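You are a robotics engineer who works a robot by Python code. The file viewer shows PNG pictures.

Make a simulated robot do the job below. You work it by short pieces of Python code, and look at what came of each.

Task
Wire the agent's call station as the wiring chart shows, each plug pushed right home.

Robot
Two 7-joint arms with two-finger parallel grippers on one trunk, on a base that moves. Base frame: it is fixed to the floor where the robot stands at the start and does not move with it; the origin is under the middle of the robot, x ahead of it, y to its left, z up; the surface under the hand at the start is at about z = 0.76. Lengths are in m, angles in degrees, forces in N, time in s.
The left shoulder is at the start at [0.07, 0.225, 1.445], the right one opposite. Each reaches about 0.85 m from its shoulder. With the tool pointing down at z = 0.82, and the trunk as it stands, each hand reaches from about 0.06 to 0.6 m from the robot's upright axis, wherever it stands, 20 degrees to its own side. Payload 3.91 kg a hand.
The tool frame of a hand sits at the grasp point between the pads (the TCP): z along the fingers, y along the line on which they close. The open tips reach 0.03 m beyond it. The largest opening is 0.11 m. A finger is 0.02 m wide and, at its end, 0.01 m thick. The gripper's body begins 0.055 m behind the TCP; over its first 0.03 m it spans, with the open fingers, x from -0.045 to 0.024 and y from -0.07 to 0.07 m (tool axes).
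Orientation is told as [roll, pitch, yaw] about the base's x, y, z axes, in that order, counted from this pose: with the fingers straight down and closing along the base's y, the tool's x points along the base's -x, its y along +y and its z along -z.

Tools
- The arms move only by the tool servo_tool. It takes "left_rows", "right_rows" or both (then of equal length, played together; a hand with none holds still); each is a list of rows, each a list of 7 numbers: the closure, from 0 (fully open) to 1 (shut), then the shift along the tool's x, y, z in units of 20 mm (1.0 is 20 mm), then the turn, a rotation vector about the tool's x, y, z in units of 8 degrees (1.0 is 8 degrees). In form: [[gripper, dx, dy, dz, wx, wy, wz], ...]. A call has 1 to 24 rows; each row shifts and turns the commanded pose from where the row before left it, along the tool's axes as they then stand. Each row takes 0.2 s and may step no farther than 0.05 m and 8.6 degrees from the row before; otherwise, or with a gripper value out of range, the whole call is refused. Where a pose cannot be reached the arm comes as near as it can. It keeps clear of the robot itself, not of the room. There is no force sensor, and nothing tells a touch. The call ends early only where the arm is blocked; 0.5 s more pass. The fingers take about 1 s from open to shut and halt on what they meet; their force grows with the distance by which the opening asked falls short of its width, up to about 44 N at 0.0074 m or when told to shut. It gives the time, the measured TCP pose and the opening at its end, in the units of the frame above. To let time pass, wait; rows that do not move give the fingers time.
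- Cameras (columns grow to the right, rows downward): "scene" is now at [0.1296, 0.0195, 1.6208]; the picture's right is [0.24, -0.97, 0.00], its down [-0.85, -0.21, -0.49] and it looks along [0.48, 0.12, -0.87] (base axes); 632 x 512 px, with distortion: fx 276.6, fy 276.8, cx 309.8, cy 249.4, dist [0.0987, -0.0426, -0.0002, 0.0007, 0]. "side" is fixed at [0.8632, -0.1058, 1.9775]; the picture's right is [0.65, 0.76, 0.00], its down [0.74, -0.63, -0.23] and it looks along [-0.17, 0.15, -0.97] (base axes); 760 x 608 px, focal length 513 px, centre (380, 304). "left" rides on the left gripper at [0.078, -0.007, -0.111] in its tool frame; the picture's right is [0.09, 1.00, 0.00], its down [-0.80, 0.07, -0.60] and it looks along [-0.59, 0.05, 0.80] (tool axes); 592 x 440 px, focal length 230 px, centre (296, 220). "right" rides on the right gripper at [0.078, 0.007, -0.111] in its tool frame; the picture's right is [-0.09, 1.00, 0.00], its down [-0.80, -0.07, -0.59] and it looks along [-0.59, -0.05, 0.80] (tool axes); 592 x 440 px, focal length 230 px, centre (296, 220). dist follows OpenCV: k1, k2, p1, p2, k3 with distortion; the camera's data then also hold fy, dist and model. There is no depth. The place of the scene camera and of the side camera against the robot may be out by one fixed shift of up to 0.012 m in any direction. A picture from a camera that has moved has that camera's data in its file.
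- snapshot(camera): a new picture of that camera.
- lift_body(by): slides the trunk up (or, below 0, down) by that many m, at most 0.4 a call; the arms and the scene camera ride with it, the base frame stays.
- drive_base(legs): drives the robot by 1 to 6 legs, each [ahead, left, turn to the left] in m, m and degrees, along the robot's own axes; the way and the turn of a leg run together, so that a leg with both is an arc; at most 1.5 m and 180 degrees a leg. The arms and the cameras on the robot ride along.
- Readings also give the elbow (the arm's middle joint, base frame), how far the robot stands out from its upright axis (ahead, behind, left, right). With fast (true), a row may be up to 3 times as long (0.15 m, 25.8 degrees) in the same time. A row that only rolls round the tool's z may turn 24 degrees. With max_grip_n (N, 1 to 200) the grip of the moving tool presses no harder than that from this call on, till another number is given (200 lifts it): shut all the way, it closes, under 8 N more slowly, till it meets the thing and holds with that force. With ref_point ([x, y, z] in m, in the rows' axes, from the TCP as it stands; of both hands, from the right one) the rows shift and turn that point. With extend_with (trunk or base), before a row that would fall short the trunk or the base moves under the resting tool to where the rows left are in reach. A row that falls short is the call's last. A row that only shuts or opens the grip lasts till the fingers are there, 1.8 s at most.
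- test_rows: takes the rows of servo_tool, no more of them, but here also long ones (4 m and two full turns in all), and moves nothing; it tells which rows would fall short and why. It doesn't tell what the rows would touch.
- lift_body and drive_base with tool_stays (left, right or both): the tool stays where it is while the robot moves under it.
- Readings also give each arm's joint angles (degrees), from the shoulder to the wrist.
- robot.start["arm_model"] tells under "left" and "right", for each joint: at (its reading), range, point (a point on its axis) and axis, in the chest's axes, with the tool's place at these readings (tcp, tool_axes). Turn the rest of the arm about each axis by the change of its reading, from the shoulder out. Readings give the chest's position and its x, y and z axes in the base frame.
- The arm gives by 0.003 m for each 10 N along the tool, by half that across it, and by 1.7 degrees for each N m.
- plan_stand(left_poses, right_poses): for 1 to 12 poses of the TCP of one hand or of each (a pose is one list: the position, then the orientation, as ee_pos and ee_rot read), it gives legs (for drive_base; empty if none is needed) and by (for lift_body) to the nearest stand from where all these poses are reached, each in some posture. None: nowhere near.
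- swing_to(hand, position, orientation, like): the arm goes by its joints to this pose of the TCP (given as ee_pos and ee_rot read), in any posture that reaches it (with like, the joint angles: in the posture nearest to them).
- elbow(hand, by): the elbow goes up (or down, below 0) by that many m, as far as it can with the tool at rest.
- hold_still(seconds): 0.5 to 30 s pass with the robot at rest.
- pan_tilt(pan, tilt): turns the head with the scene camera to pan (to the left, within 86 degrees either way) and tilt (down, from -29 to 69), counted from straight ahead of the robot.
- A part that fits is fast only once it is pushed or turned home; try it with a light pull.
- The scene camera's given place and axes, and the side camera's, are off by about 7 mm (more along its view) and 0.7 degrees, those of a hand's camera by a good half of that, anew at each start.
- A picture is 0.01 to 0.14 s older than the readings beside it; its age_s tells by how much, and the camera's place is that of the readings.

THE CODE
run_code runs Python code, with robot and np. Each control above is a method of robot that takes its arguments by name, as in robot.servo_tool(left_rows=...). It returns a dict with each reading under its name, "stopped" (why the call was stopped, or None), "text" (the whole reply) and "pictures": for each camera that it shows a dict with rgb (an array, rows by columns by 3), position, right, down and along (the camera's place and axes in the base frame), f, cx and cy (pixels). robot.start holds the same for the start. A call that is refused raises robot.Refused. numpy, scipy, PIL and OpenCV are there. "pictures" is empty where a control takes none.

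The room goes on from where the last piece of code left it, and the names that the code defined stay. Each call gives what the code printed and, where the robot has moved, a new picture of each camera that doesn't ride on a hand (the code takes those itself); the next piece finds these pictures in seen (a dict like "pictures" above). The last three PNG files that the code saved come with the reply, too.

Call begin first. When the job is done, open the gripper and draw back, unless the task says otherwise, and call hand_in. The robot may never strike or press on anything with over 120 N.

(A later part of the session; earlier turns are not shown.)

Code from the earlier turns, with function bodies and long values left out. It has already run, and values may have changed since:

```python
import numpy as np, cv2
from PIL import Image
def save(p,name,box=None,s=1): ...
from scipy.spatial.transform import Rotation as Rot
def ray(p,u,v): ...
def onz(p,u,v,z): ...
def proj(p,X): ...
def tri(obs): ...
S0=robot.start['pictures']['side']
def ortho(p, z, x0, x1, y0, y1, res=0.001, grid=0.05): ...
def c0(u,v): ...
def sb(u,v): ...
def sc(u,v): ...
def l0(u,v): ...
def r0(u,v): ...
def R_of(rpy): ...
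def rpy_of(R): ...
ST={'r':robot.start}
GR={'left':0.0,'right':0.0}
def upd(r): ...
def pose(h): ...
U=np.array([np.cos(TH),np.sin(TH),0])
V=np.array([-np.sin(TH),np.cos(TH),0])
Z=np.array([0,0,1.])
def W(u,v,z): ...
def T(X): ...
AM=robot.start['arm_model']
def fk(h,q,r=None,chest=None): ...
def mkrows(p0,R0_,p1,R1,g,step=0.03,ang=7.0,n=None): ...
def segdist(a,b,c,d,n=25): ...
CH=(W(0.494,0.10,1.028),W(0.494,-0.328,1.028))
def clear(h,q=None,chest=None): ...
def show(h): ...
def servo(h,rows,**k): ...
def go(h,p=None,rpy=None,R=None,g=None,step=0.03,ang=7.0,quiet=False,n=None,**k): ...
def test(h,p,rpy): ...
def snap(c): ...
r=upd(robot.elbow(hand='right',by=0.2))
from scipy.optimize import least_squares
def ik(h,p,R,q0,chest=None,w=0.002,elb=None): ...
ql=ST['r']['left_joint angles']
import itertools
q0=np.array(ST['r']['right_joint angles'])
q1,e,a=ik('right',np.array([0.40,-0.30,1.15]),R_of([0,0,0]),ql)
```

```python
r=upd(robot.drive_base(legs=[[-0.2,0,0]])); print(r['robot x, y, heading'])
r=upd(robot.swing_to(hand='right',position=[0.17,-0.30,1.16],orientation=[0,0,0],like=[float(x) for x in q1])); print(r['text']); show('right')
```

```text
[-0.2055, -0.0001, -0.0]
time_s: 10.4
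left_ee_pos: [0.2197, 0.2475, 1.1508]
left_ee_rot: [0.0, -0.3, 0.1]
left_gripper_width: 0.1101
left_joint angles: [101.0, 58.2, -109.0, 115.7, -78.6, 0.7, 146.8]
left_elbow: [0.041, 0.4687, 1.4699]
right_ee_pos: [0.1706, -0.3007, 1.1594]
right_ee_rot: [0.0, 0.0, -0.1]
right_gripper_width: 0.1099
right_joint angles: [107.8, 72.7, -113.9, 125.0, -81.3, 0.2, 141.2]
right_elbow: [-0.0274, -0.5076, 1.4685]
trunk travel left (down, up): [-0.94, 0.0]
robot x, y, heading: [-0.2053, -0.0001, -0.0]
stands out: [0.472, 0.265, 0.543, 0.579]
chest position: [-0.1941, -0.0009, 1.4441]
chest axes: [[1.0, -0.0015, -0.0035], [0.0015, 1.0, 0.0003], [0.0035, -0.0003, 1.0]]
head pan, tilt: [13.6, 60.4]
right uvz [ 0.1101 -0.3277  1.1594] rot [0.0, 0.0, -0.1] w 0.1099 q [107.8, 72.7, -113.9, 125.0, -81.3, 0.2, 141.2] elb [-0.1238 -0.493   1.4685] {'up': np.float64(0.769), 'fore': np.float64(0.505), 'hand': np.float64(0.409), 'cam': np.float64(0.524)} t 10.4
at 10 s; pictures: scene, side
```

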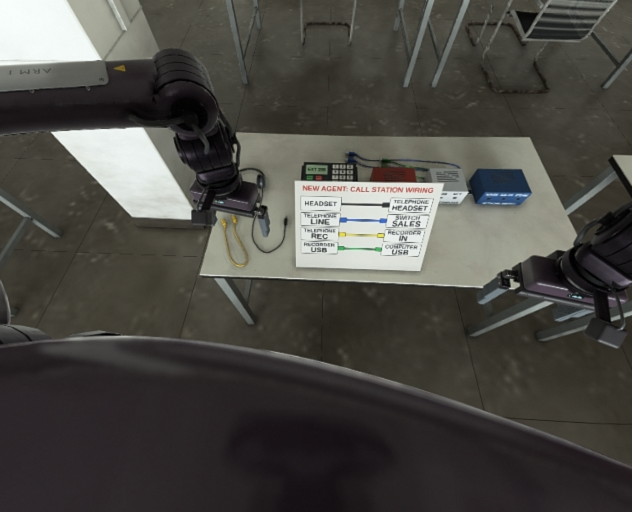

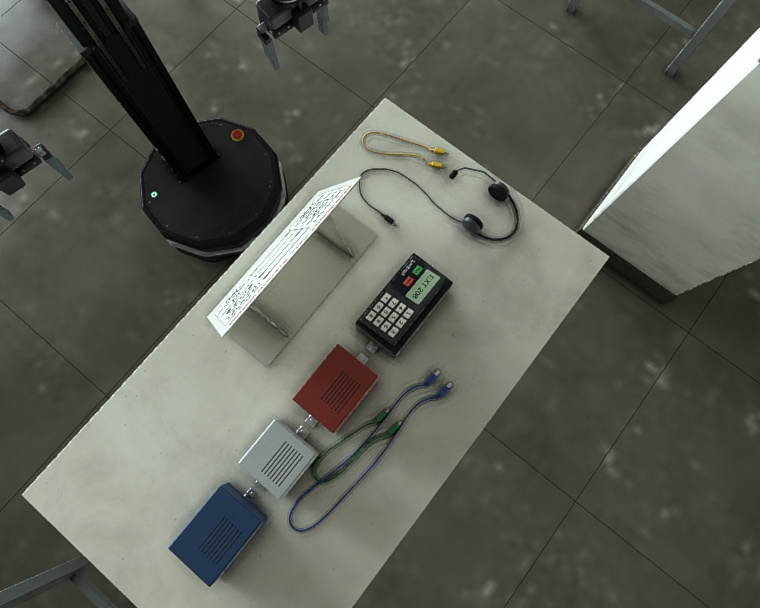

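```python
def base_pose():
    r=ST['r']; A=np.array(r['chest axes']); c=np.array(r['chest position']); hd=np.arctan2(A[0,1],A[0,0])
    return c[:2]-0.005*np.array([np.cos(hd),np.sin(hd)]),hd
def drive_rel(du,dv,**k):
    b,hd=base_pose(); d=(du*U+dv*V)[:2]
    c,s=np.cos(hd),np.sin(hd)
    r=upd(robot.drive_base(legs=[[float(c*d[0]+s*d[1]),float(-s*d[0]+c*d[1]),0.0]],**k))
    b,hd=base_pose(); print('base uv',T([b[0],b[1],0])[:2],np.degrees(hd).round(1),r['robot x, y, heading']); return r
def drive_to(u,v,**k):
    b,hd=base_pose(); t=T([b[0],b[1],0]); return drive_rel(u-t[0],v-t[1],**k)
r=upd(robot.drive_base(legs=[[0,0,11.0]]))
drive_to(0.20,-0.20); show('left'); show('right')
upd(robot.pan_tilt(pan=0,tilt=62))
```

```text
base uv [ 0.201  -0.1997] 11.6 [0.2345, -0.1571, 11.3]
left uvz [0.6183 0.0526 1.15  ] rot [-0.1, -0.2, 11.7] w 0.1101 q [101.0, 58.2, -109.0, 115.7, -78.6, 0.7, 146.8] elb [0.437  0.2731 1.4697] {'up': np.float64(0.455), 'fore': np.float64(0.335), 'hand': np.float64(0.173), 'cam': np.float64(0.238)} t 15.9
right uvz [ 0.5756 -0.4946  1.1609] rot [0.0, 0.0, 11.6] w 0.1099 q [107.8, 72.7, -113.9, 125.0, -81.3, 0.2, 141.2] elb [ 0.3807 -0.7041  1.4695] {'up': np.float64(0.481), 'fore': np.float64(0.372), 'hand': np.float64(0.228), 'cam': np.float64(0.297)} t 15.9
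at 17 s; pictures: scene, side
```

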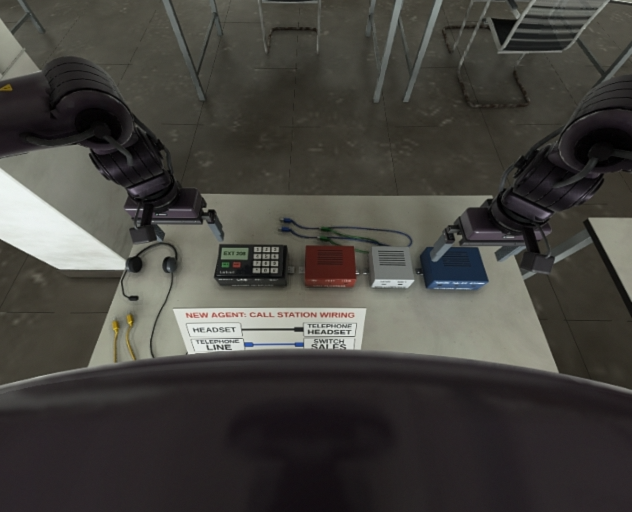

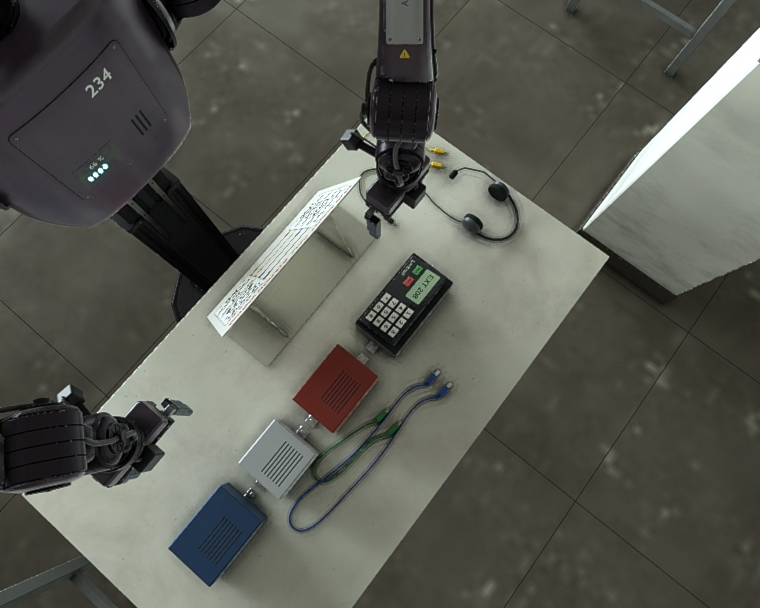

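```python
S1=seen['side'];C1=seen['scene']
def draw_tool(p,h,pts,box,s):
    im=np.array(Image.fromarray(p['rgb']).crop(box).resize(((box[2]-box[0])*s,(box[3]-box[1])*s),Image.LANCZOS))
    im=np.clip((im/255.)**0.6*255,0,255).astype(np.uint8).copy()
    P,R=pose(h)
    for q in pts:
        uv=(proj(p,P+R@np.array(q))-box[:2]+0.5)*s
        cv2.circle(im,(int(uv[0]),int(uv[1])),3,(255,0,0),-1)
    return im
pts=[[0,0,0],[0,0.055,0.03],[0,-0.055,0.03],[0.078,-0.007,-0.111],[0.1,-0.007,-0.111],[0.12,-0.007,-0.111],[0.1,-0.007,-0.14],[0.12,-0.007,-0.14]]
a=draw_tool(S1,'left',pts,(320,90,450,250),6); b=draw_tool(C1,'left',pts,(100,130,230,290),6)
save(np.hstack([a,b]),'a.png')
L=snap('left'); save(L,'b.png',s=2)
```

```text
at 17 s; pictures: a.png, b.png
```

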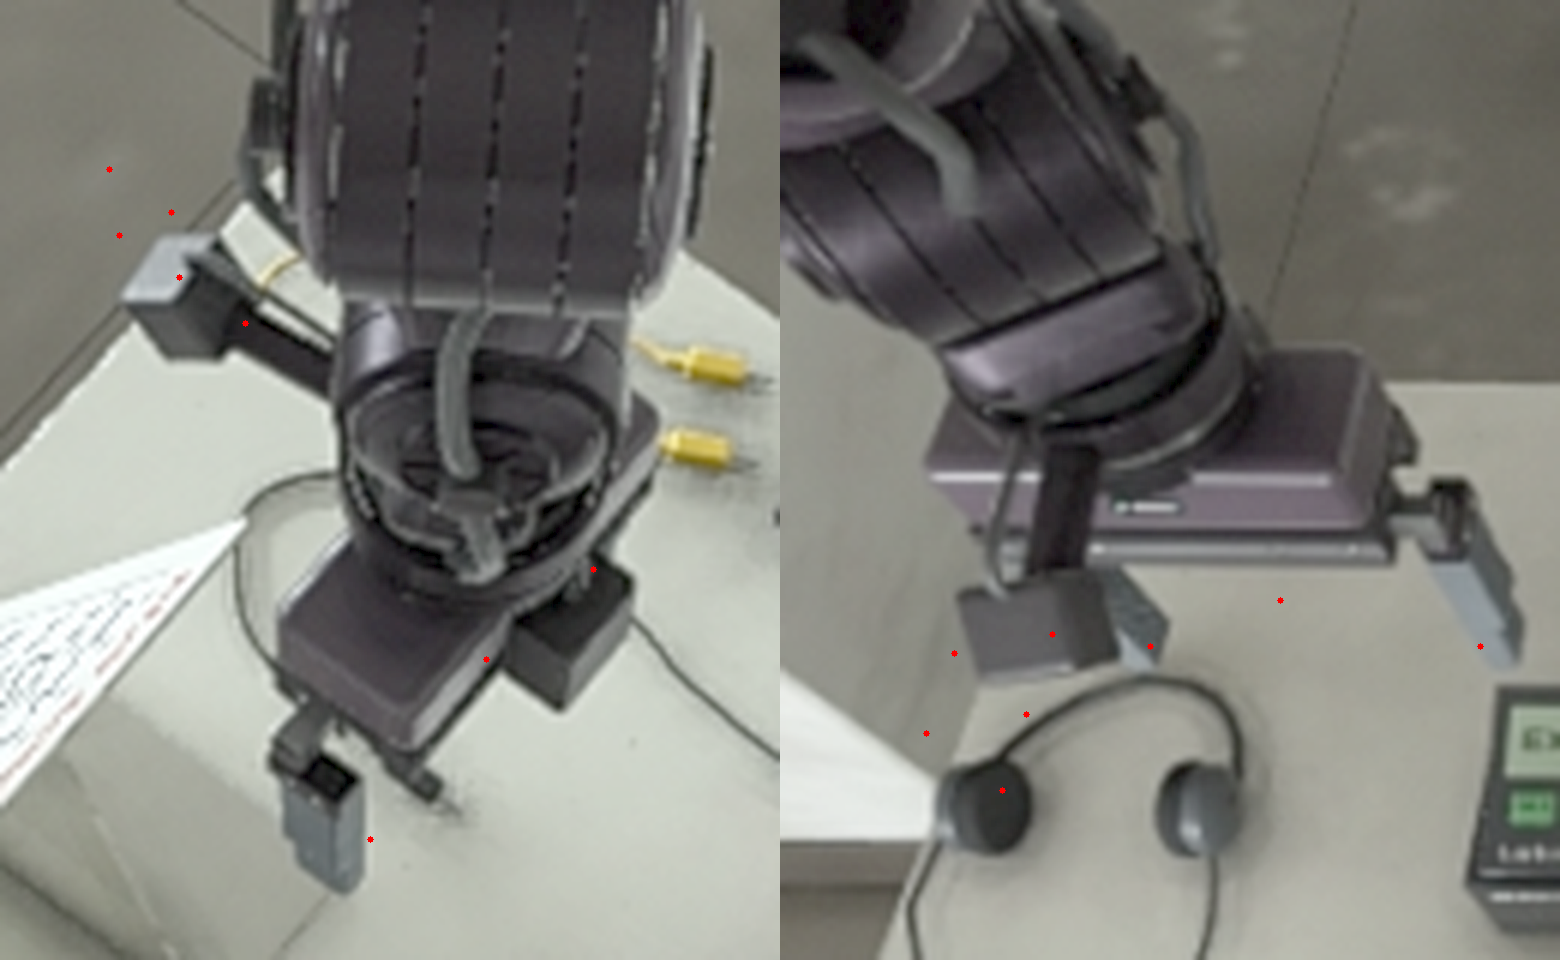

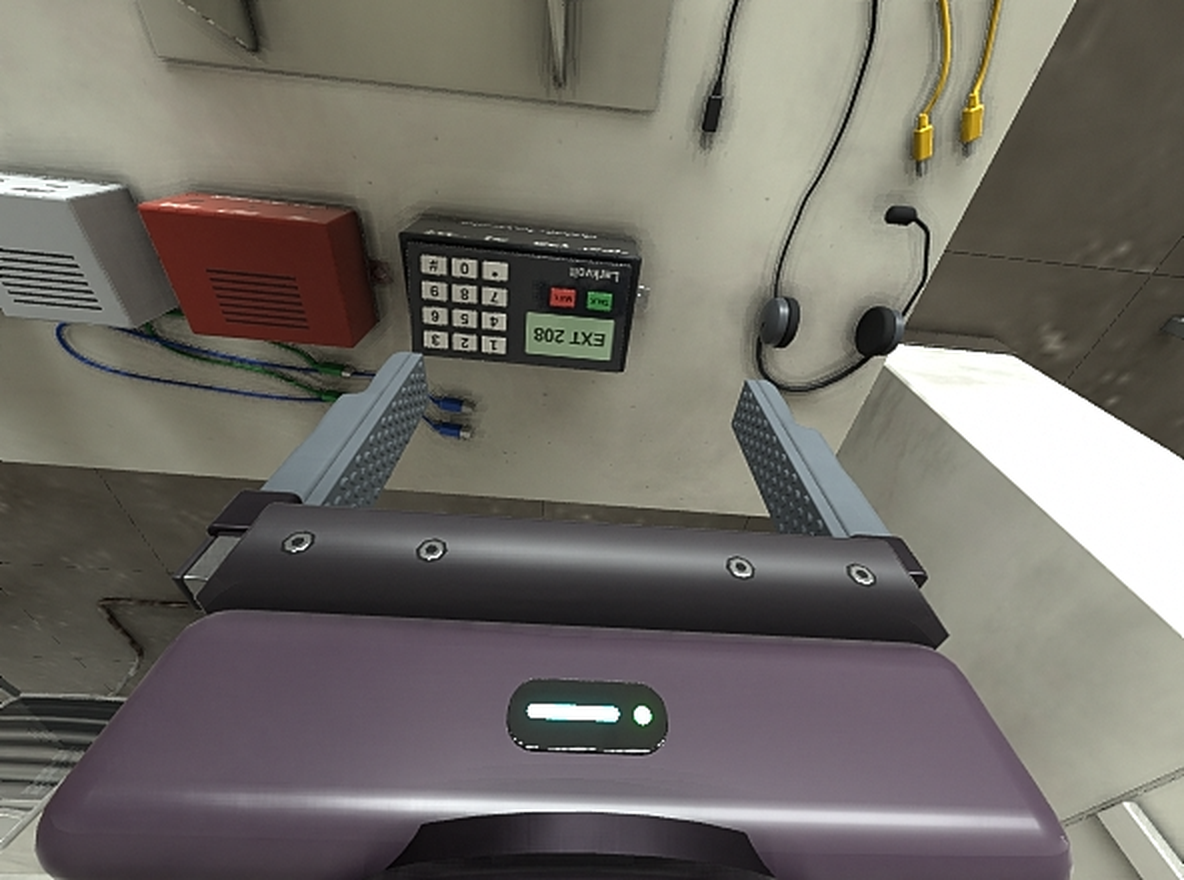

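```python
def clear(h,q=None,chest=None):
    P,R=fk(h,q if q is not None else ST['r'][h+'_joint angles'],chest=chest)
    cam=P[7]+R@np.array([0.09,0,-0.12])
    return dict(up=float(round(segdist(P[1],P[3],*CH),3)),fore=float(round(segdist(P[3],P[4],*CH),3)),hand=float(round(segdist(P[4],P[7],*CH),3)),cam=float(round(segdist(cam,cam+1e-6,*CH),3)))
YAW=11.0
go('left',W(0.64,0.02,1.05),[0,0,YAW])
go('left',W(0.64,0.02,0.97),[0,0,YAW])
go('left',W(0.64,0.02,0.92),[0,0,YAW])
La=snap('left'); save(La,'a.png',s=2)
```

```text
left uvz [0.641  0.0211 1.0499] rot [0.0, -0.2, 11.1] w 0.1101 q [90.5, 46.3, -115.8, 103.4, -64.9, -5.8, 145.4] elb [0.487  0.2342 1.4388] {'up': 0.426, 'fore': 0.326, 'hand': 0.146, 'cam': 0.154} t 18.9
left uvz [0.6377 0.019  0.97  ] rot [0.1, 0.5, 10.6] w 0.1101 q [80.2, 41.3, -117.7, 93.3, -56.4, -9.1, 140.1] elb [0.4996 0.2159 1.3946] {'up': 0.386, 'fore': 0.259, 'hand': 0.144, 'cam': 0.084} t 19.8
left uvz [0.6421 0.019  0.9202] rot [0.3, 0.0, 11.1] w 0.1101 q [74.5, 36.9, -119.7, 84.9, -50.0, -9.4, 137.7] elb [0.5047 0.1981 1.3706] {'up': 0.356, 'fore': 0.22, 'hand': 0.148, 'cam': 0.056} t 20.7
at 21 s; pictures: scene, side, a.png
```

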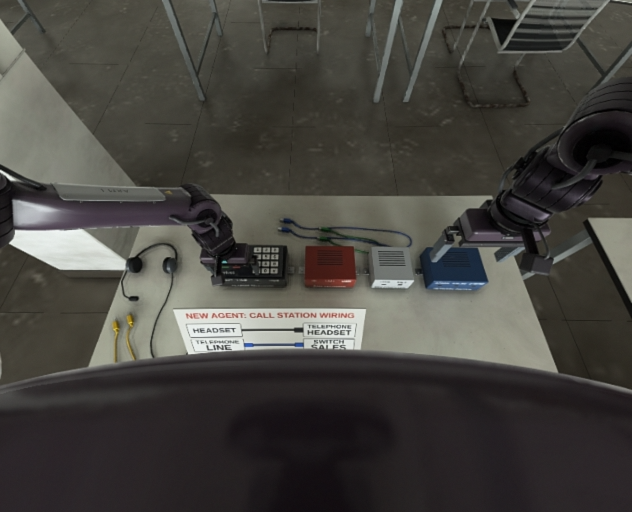

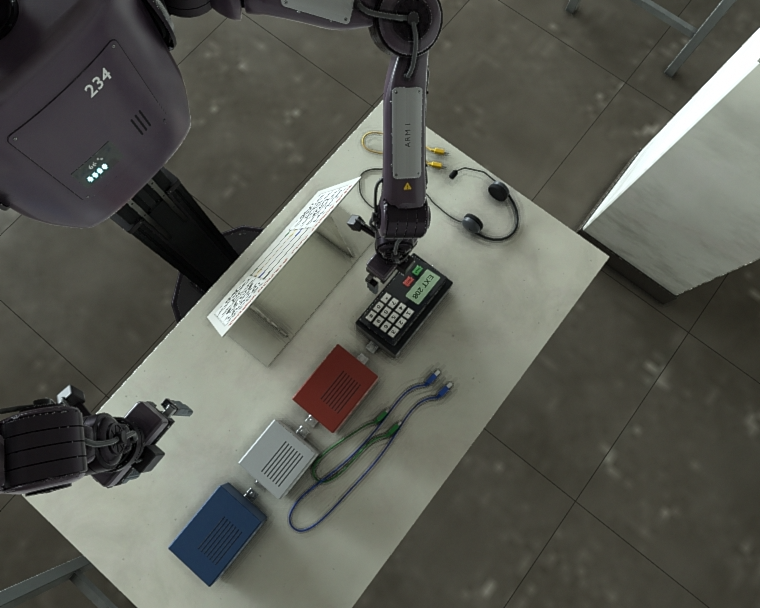

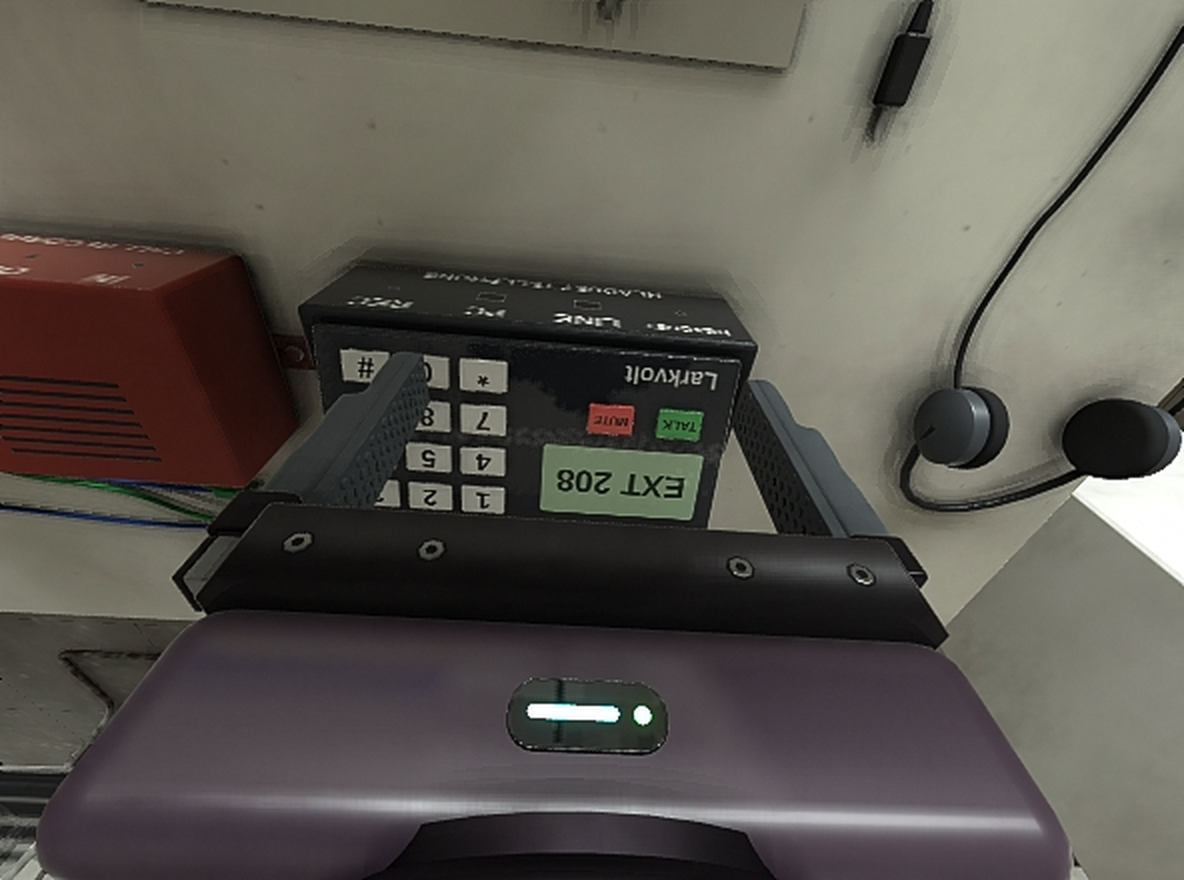

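```python
go('left',W(0.622,0.02,0.875),[0,0,YAW],step=0.015)
go('left',W(0.607,0.02,0.82),[0,0,YAW],step=0.015)
upd(robot.hold_still(seconds=0.5)); show('left')
Lb=snap('left')
def view(p,name,box=None,s=3,gam=0.7,flip=True):
    im=Image.fromarray(p['rgb'] if isinstance(p,dict) else p)
    if box: im=im.crop(box)
    im=np.array(im.resize((int(im.width*s),int(im.height*s)),Image.LANCZOS))
    im=np.clip((im/255.)**gam*255,0,255).astype(np.uint8)
    if flip: im=im[::-1,::-1]
    if name: Image.fromarray(im).save(name)
    return im
save(Lb,'a.png',s=2)
def face(p,u0,v0,v1,z0,z1,res=0.0002,gam=0.6,grid=0.01,marks=()):
    vs=np.arange(v1,v0,-res); zs=np.arange(z1,z0,-res)
    Zs,Vs=np.meshgrid(zs,vs,indexing='ij')
    P=u0*U+Vs[...,None]*V+Zs[...,None]*Z-p['position']
    c0,c1,c2=P@p['right'],P@p['down'],P@p['along']
    u=(p['cx']+p['f']*c0/c2).astype(np.float32); v=(p['cy']+p['f']*c1/c2).astype(np.float32)
    u[c2<=0]=-10
    im=cv2.remap(p['rgb'],u,v,cv2.INTER_CUBIC)
    im=np.ascontiguousarray(np.clip((im/255.)**gam*255,0,255).astype(np.uint8))
    if grid:
        for gz in np.arange(np.ceil(z0/grid)*grid,z1,grid):
            r=int(round((z1-gz)/res)); cv2.line(im,(0,r),(12,r),(0,255,255),1); cv2.putText(im,'%.3f'%gz,(14,r+4),0,0.35,(255,0,255),1)
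        for gv in np.arange(np.ceil(v0/grid)*grid,v1,grid):
            c=int(round((v1-gv)/res)); cv2.line(im,(c,0),(c,12),(0,255,255),1); cv2.putText(im,'%.0f'%(gv*1000),(c-10,24),0,0.35,(255,0,255),1)
    for mv,mz in marks:
        cv2.drawMarker(im,(int(round((v1-mv)/res)),int(round((z1-mz)/res))),(0,255,0),cv2.MARKER_CROSS,9,1)
    return im
save(np.vstack([face(La,0.645,-0.11,0.13,0.75,0.85),face(Lb,0.645,-0.11,0.13,0.75,0.85)]),'b.png')
```

```text
left uvz [0.6214 0.0198 0.8754] rot [-0.3, 0.0, 11.1] w 0.1101 q [68.3, 35.4, -120.4, 80.7, -44.6, -10.9, 135.2] elb [0.4996 0.1867 1.3429] {'up': 0.328, 'fore': 0.176, 'hand': 0.13, 'cam': 0.045} t 21.8
left uvz [0.6072 0.021  0.8206] rot [-0.2, -0.2, 11.3] w 0.1101 q [61.8, 31.0, -122.7, 72.3, -37.8, -10.5, 133.3] elb [0.4946 0.1703 1.3126] {'up': 0.288, 'fore': 0.13, 'hand': 0.115, 'cam': 0.09} t 23.1
left uvz [0.607  0.0208 0.8207] rot [-0.2, -0.2, 11.3] w 0.1101 q [61.8, 31.0, -122.7, 72.4, -37.8, -10.5, 133.3] elb [0.4945 0.1665 1.3097] {'up': 0.288, 'fore': 0.129, 'hand': 0.115, 'cam': 0.09} t 23.6
at 24 s; pictures: scene, side, a.png, b.png
```

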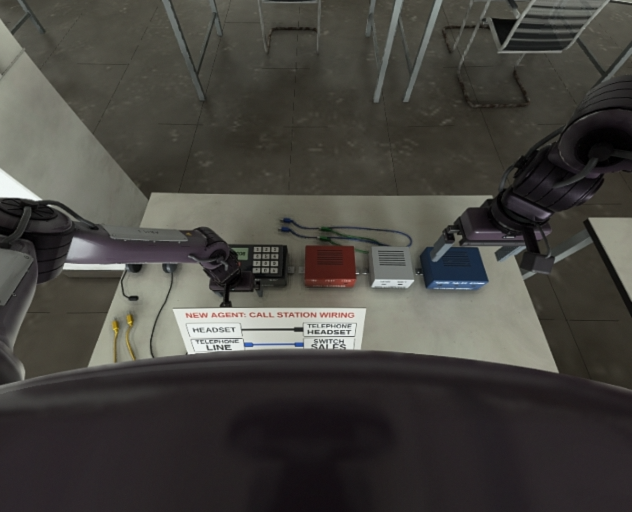

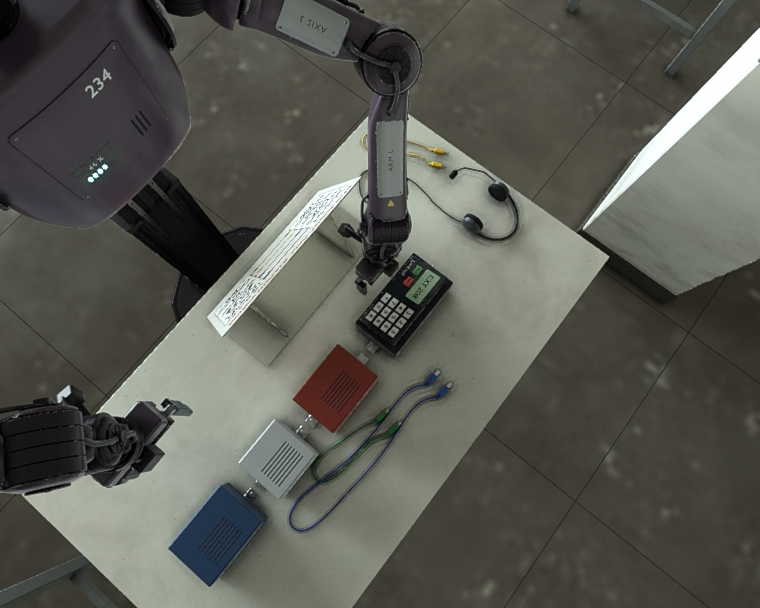

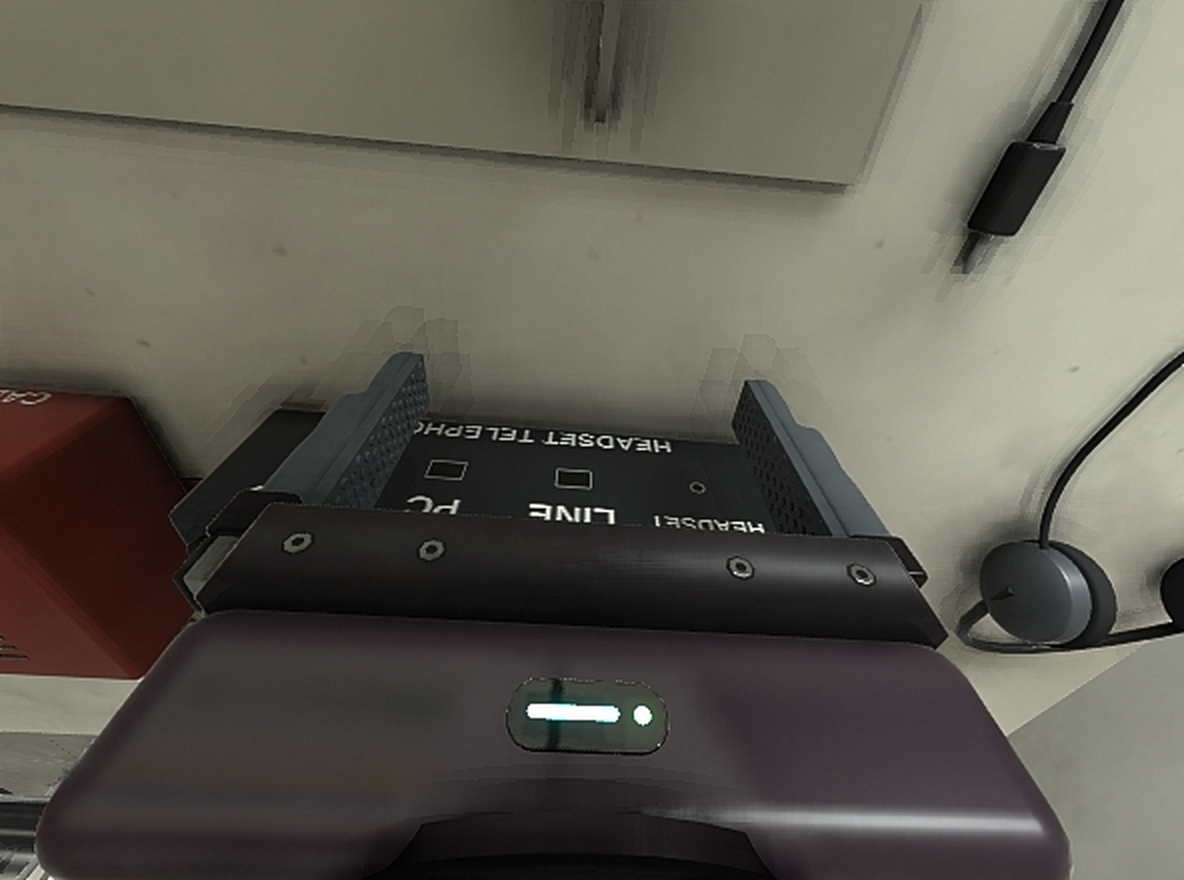

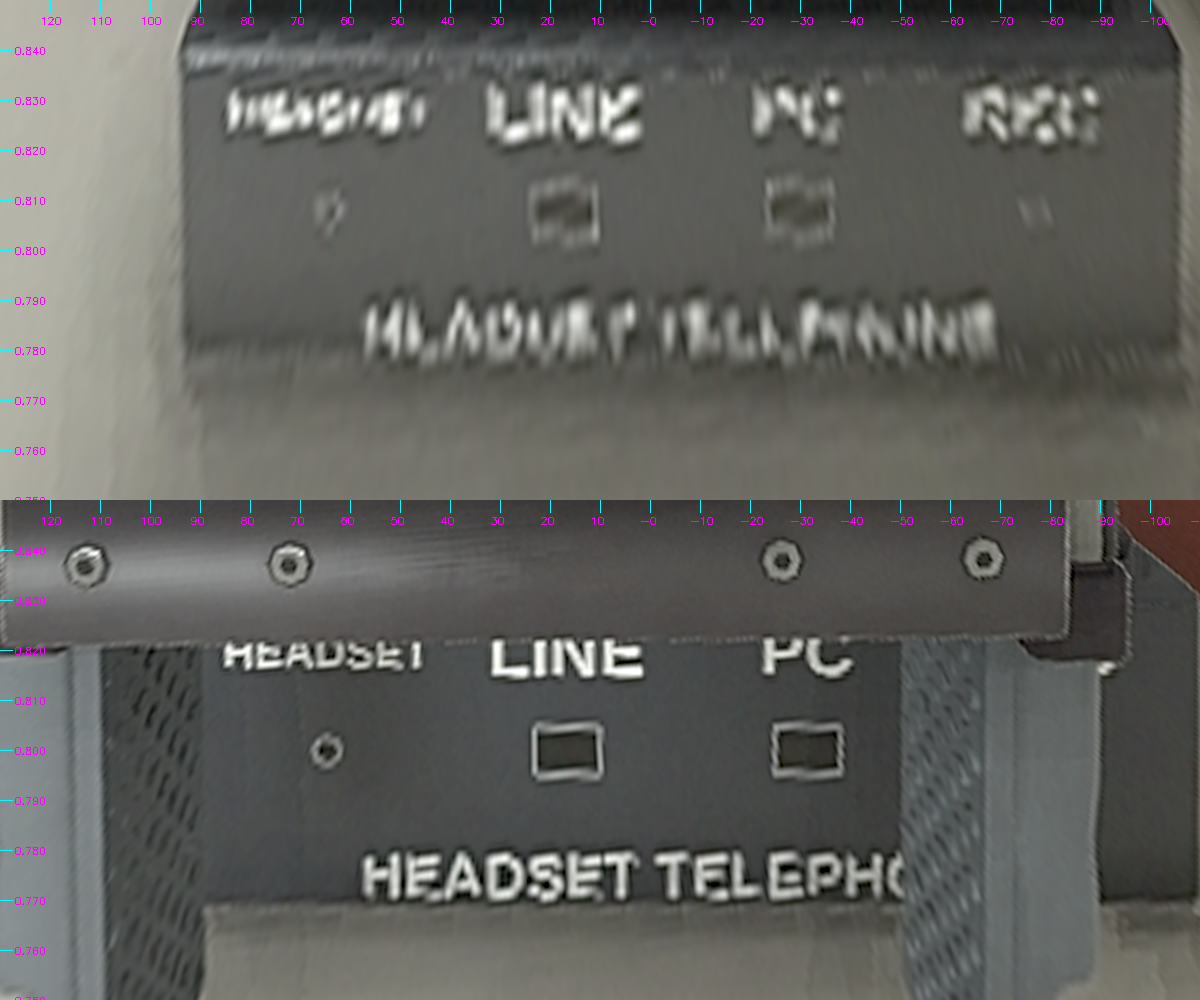

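```python
PICS={'La':La,'Lb':Lb,'L':L}
def shot(name,h='left',wait=0):
    if wait: upd(robot.hold_still(seconds=wait))
    p=snap(h); p['ee']=pose(h); p['w']=ST['r'][h+'_gripper_width']; p['hand']=h; PICS[name]=p; return p
for i,v in enumerate([0.06,-0.03,-0.08,-0.17,-0.23,-0.29]):
    go('left',W(0.61,v,0.82),[0,0,YAW],step=0.02)
    shot('s%d'%i,wait=0.5)
save(np.vstack([face(PICS['s2'],0.65,-0.2,0.04,0.75,0.85),face(PICS['s4'],0.65,-0.35,-0.11,0.75,0.85)]),'b.png')
view(PICS['s5'],'a.png',s=2)
```

```text
left uvz [0.6082 0.0606 0.8207] rot [0.1, -0.1, 10.7] w 0.1101 q [61.1, 35.2, -121.5, 71.1, -37.3, -8.9, 127.8] elb [0.4886 0.1864 1.3127] {'up': 0.298, 'fore': 0.132, 'hand': 0.118, 'cam': 0.09} t 24.4
left uvz [ 0.6102 -0.0342  0.8195] rot [0.3, -0.1, 10.8] w 0.1101 q [59.2, 24.3, -117.8, 69.0, -42.6, -13.4, 135.5] elb [0.5028 0.1368 1.2906] {'up': 0.268, 'fore': 0.137, 'hand': 0.122, 'cam': 0.089} t 26.4
left uvz [ 0.6101 -0.0786  0.8197] rot [-0.2, 0.0, 11.2] w 0.1101 q [57.7, 19.0, -115.0, 66.3, -45.3, -14.8, 137.9] elb [0.5043 0.1084 1.284 ] {'up': 0.256, 'fore': 0.139, 'hand': 0.124, 'cam': 0.088} t 27.9
left uvz [ 0.6104 -0.1709  0.821 ] rot [-0.1, 0.1, 11.2] w 0.1101 q [55.0, 4.6, -112.2, 55.1, -50.0, -15.5, 141.6] elb [0.5096 0.0339 1.2642] {'up': 0.239, 'fore': 0.14, 'hand': 0.126, 'cam': 0.088} t 30.0
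left uvz [ 0.6098 -0.2287  0.8192] rot [0.0, 0.0, 10.9] w 0.1101 q [53.0, -7.0, -112.6, 42.6, -51.8, -13.1, 141.8] elb [ 0.5003 -0.0253  1.2609] {'up': 0.233, 'fore': 0.137, 'hand': 0.124, 'cam': 0.089} t 31.5
left uvz [ 0.6105 -0.2612  0.8187] rot [-0.1, 0.0, 10.9] w 0.1101 q [50.8, -14.5, -112.1, 32.5, -52.5, -11.8, 139.7] elb [ 0.4855 -0.0638  1.2566] {'up': 0.231, 'fore': 0.133, 'hand': 0.122, 'cam': 0.09} t 33.7
at 34 s; pictures: scene, side, b.png, a.png
```

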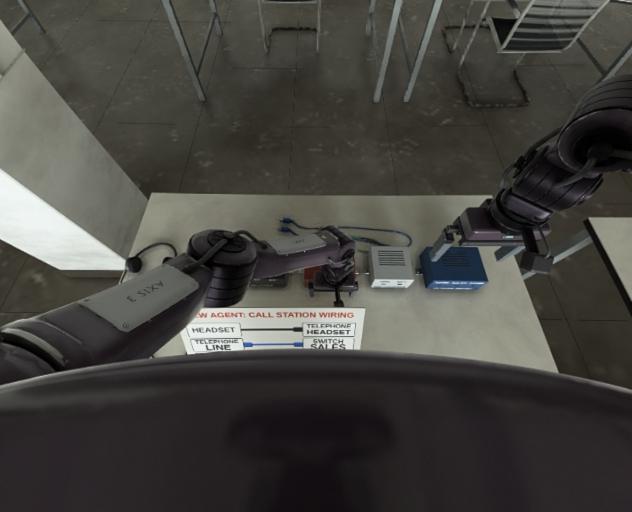

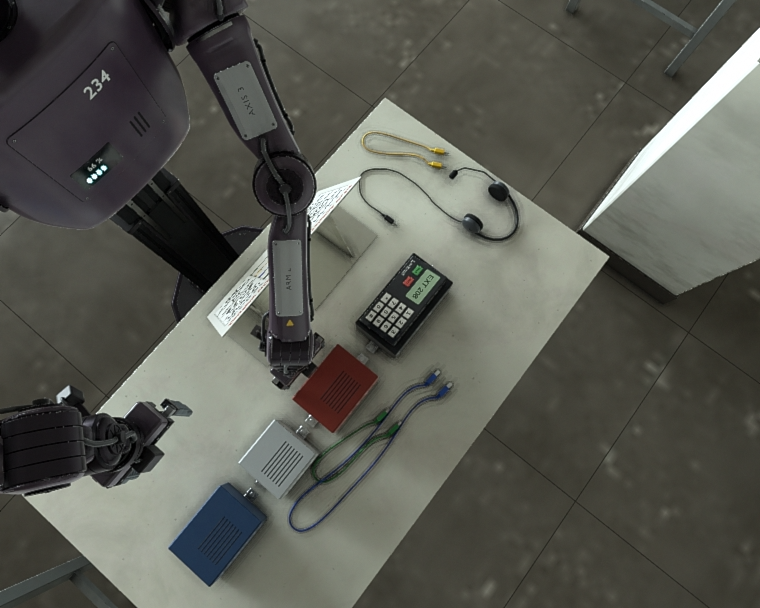

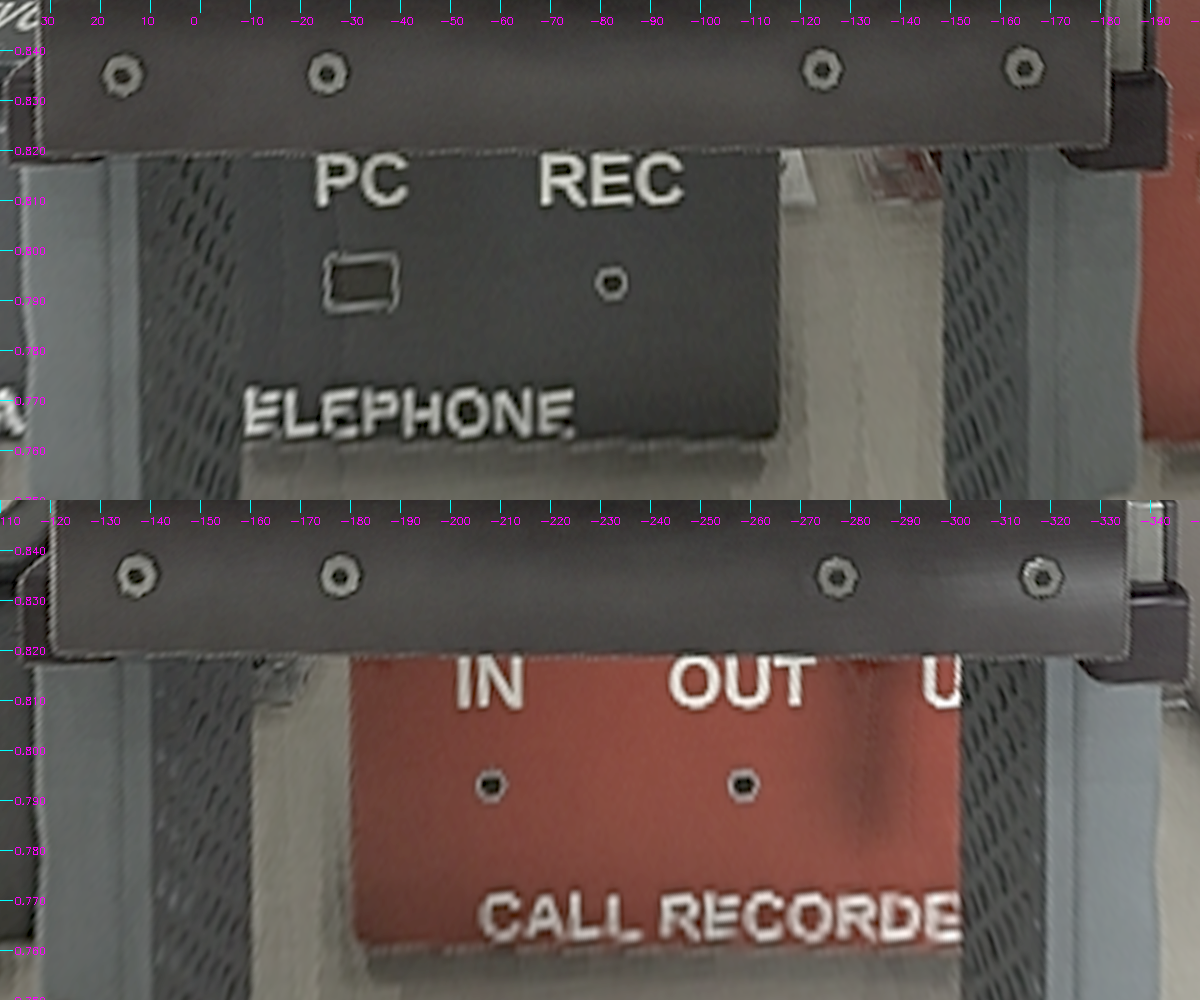

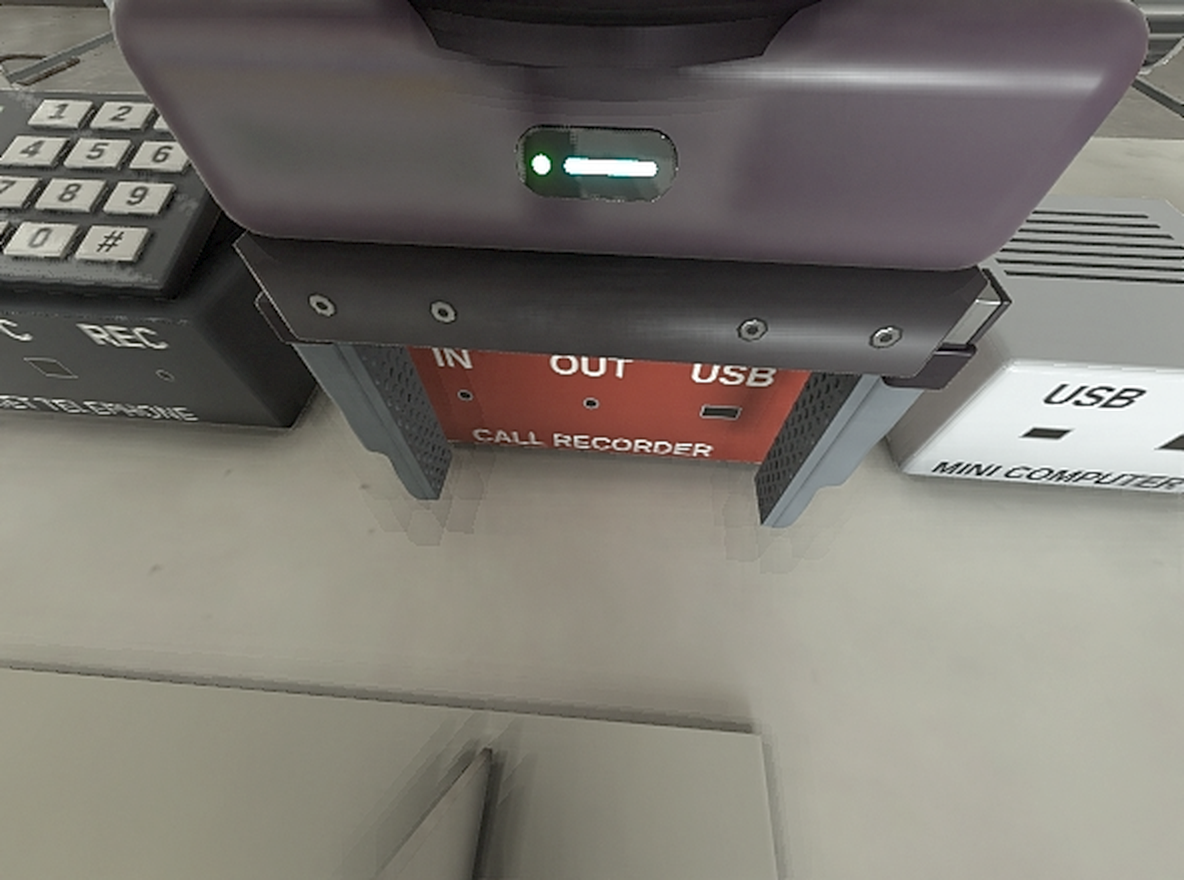

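```python
def upd(r):
    if 'left_ee_pos' in r: ST['r']=r
    if r.get('stopped'): print('STOPPED:',r['stopped'])
    for ln in r['text'].split('\n'):
        if 'out of reach' in ln or 'block' in ln or 'bump' in ln: print('!!',ln); r['short']=True
    return r
def servo(h,rows,**k):
    r=None
    for i in range(0,len(rows),24):
        r=upd(robot.servo_tool(**{h+'_rows':rows[i:i+24]},**k))
        if r.get('stopped') or r.get('short'): raise RuntimeError('move fell short: '+str(r.get('stopped')))
    return r
go('left',W(0.615,-0.02,0.83),[0,0,YAW],step=0.025)
go('left',W(0.625,-0.02,0.87),[0,0,YAW],step=0.02); shot('c0',wait=0.5)
go('left',W(0.66,-0.02,0.92),[0,0,YAW],step=0.02); shot('c1',wait=0.5)
for i,(u,v,z,ro,pi,ya) in enumerate([(0.70,0.0,0.93,0,0,0),(0.70,0.0,0.93,0,0,40),(0.70,0.0,0.93,0,0,80),(0.70,-0.02,0.93,0,0,-20)]):
    go('left',W(u,v,z),[ro,pi,YAW+ya],step=0.02); shot('c%d'%(i+2),wait=0.5)
save(np.vstack([np.hstack([PICS['c2']['rgb'],PICS['c3']['rgb']]),np.hstack([PICS['c4']['rgb'],PICS['c5']['rgb']])]),'a.png')
```

```text
left uvz [ 0.6151 -0.0206  0.8301] rot [-0.1, 0.0, 10.9] w 0.1101 q [59.6, 27.4, -115.5, 70.7, -44.1, -13.4, 133.3] elb [0.4975 0.154  1.2994] {'up': 0.275, 'fore': 0.147, 'hand': 0.128, 'cam': 0.081} t 36.7
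left uvz [ 0.6256 -0.02    0.8693] rot [-0.1, 0.0, 10.9] w 0.1101 q [63.4, 30.9, -113.0, 77.2, -49.2, -14.4, 135.0] elb [0.5008 0.1672 1.3177] {'up': 0.298, 'fore': 0.176, 'hand': 0.135, 'cam': 0.053} t 38.5
left uvz [ 0.6592 -0.0204  0.9197] rot [0.2, 0.3, 11.2] w 0.1101 q [69.8, 31.5, -110.8, 79.3, -56.2, -11.4, 137.2] elb [0.5154 0.1688 1.3451] {'up': 0.325, 'fore': 0.233, 'hand': 0.166, 'cam': 0.073} t 40.2
left uvz [ 0.6994 -0.0032  0.9312] rot [0.2, -0.2, 10.6] w 0.1101 q [72.0, 29.7, -111.2, 71.7, -56.5, -6.3, 132.3] elb [0.5207 0.1617 1.3578] {'up': 0.334, 'fore': 0.264, 'hand': 0.203, 'cam': 0.114} t 41.7
left uvz [ 0.7    -0.0007  0.9323] rot [-0.3, 0.1, 51.5] w 0.1101 q [65.4, 31.7, -99.0, 70.0, -61.7, -12.0, 166.7] elb [0.5078 0.1712 1.334 ] {'up': 0.312, 'fore': 0.259, 'hand': 0.205, 'cam': 0.136} t 43.8
left uvz [0.6995 0.0008 0.9311] rot [0.1, -0.2, 90.9] w 0.1101 q [29.7, 20.2, -28.5, 63.7, -78.4, -59.5, 173.9] elb [0.4245 0.1236 1.2074] {'up': 0.193, 'fore': 0.165, 'hand': 0.204, 'cam': 0.188} t 46.0
left uvz [ 0.7002 -0.0195  0.9302] rot [0.0, 0.0, -8.9] w 0.1101 q [39.2, 25.0, -50.1, 64.2, -76.0, -44.4, 86.3] elb [0.451  0.141  1.2378] {'up': 0.218, 'fore': 0.195, 'hand': 0.207, 'cam': 0.12} t 49.9
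at 50 s; pictures: scene, side, a.png
```

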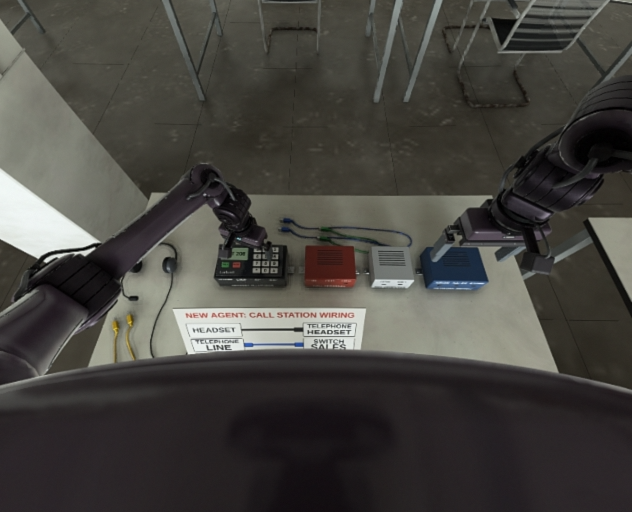

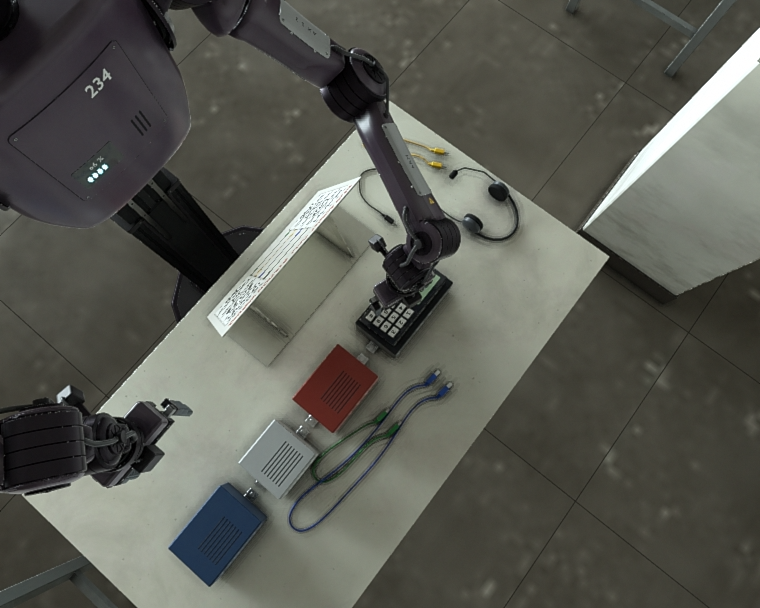

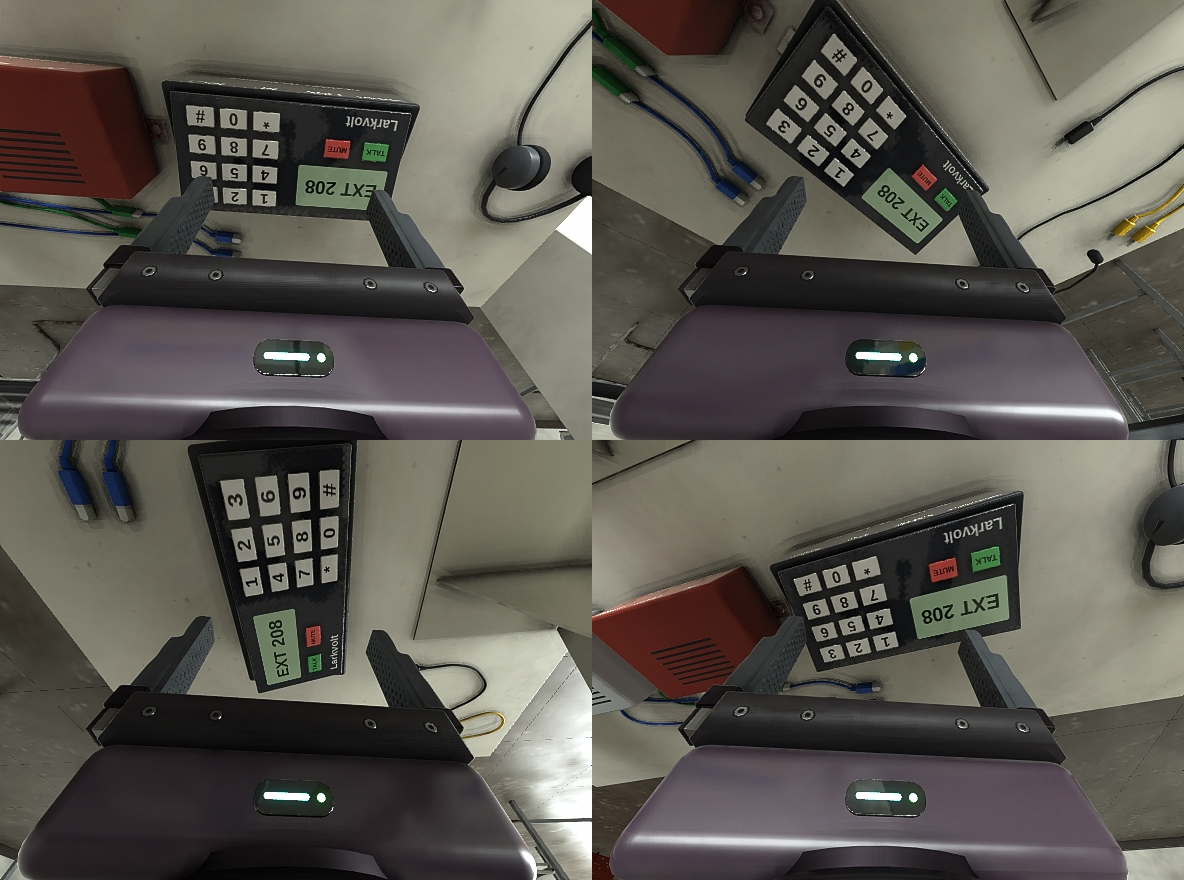

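```python
go('left',W(0.69,0.0,0.96),[0,0,YAW],step=0.02)
upd(robot.elbow(hand='left',by=0.13)); show('left')
for i,(u,v,z,ro,pi,ya) in enumerate([(0.69,0.03,0.95,22,0,0),(0.69,-0.04,0.95,-22,0,0),(0.67,-0.0,0.94,0,18,0),(0.73,0.0,0.97,0,-15,0),(0.68,0.0,1.0,0,0,0)]):
    R=Rot.from_euler('z',YAW+ya,degrees=True).as_matrix()@R_of([ro,pi,0])
    go('left',W(u,v,z),R=R,step=0.02); shot('c%d'%(i+6),wait=0.5)
save(np.vstack([np.hstack([PICS['c6']['rgb'],PICS['c7']['rgb']]),np.hstack([PICS['c8']['rgb'],PICS['c9']['rgb']])]),'a.png')
```

```text
left uvz [0.6906 0.     0.9594] rot [-0.1, 0.1, 10.3] w 0.1101 q [39.9, 29.8, -49.7, 71.5, -82.5, -42.1, 112.0] elb [0.4486 0.1661 1.2488] {'up': 0.233, 'fore': 0.211, 'hand': 0.198, 'cam': 0.116} t 51.5
left uvz [0.6902 0.0001 0.959 ] rot [-0.1, 0.1, 10.3] w 0.1101 q [75.6, 33.3, -111.5, 78.7, -58.8, -6.3, 134.8] elb [0.5168 0.1775 1.3731] {'up': 0.355, 'fore': 0.279, 'hand': 0.195, 'cam': 0.116} t 53.4
left uvz [0.6903 0.0302 0.9513] rot [21.9, 0.2, 11.3] w 0.1101 q [74.9, 20.6, -116.4, 68.8, -72.9, -16.1, 143.4] elb [0.5402 0.1184 1.361 ] {'up': 0.338, 'fore': 0.27, 'hand': 0.198, 'cam': 0.109} t 54.7
left uvz [ 0.6898 -0.0375  0.9494] rot [-21.6, -0.3, 11.1] w 0.1101 q [69.2, 39.5, -106.3, 78.3, -44.2, 7.2, 127.4] elb [0.493  0.2054 1.3513] {'up': 0.341, 'fore': 0.25, 'hand': 0.191, 'cam': 0.108} t 56.9
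left uvz [ 0.6705 -0.0025  0.9395] rot [-0.2, 18.1, 10.6] w 0.1101 q [73.2, 20.8, -114.4, 57.6, -69.9, 13.4, 128.1] elb [0.5403 0.1198 1.3533] {'up': 0.33, 'fore': 0.283, 'hand': 0.189, 'cam': 0.136} t 59.0
left uvz [0.728  0.0015 0.9726] rot [-0.2, -15.3, 11.7] w 0.1101 q [77.4, 37.6, -113.6, 85.5, -47.1, -18.7, 135.3] elb [0.51   0.1985 1.3832] {'up': 0.37, 'fore': 0.271, 'hand': 0.215, 'cam': 0.119} t 60.9
left uvz [0.68   0.0016 0.9995] rot [-0.3, 0.0, 10.6] w 0.1101 q [81.6, 37.4, -112.2, 87.9, -62.2, -5.7, 139.4] elb [0.5139 0.1958 1.3981] {'up': 0.383, 'fore': 0.302, 'hand': 0.182, 'cam': 0.13} t 62.5
at 63 s; pictures: scene, side, a.png
```

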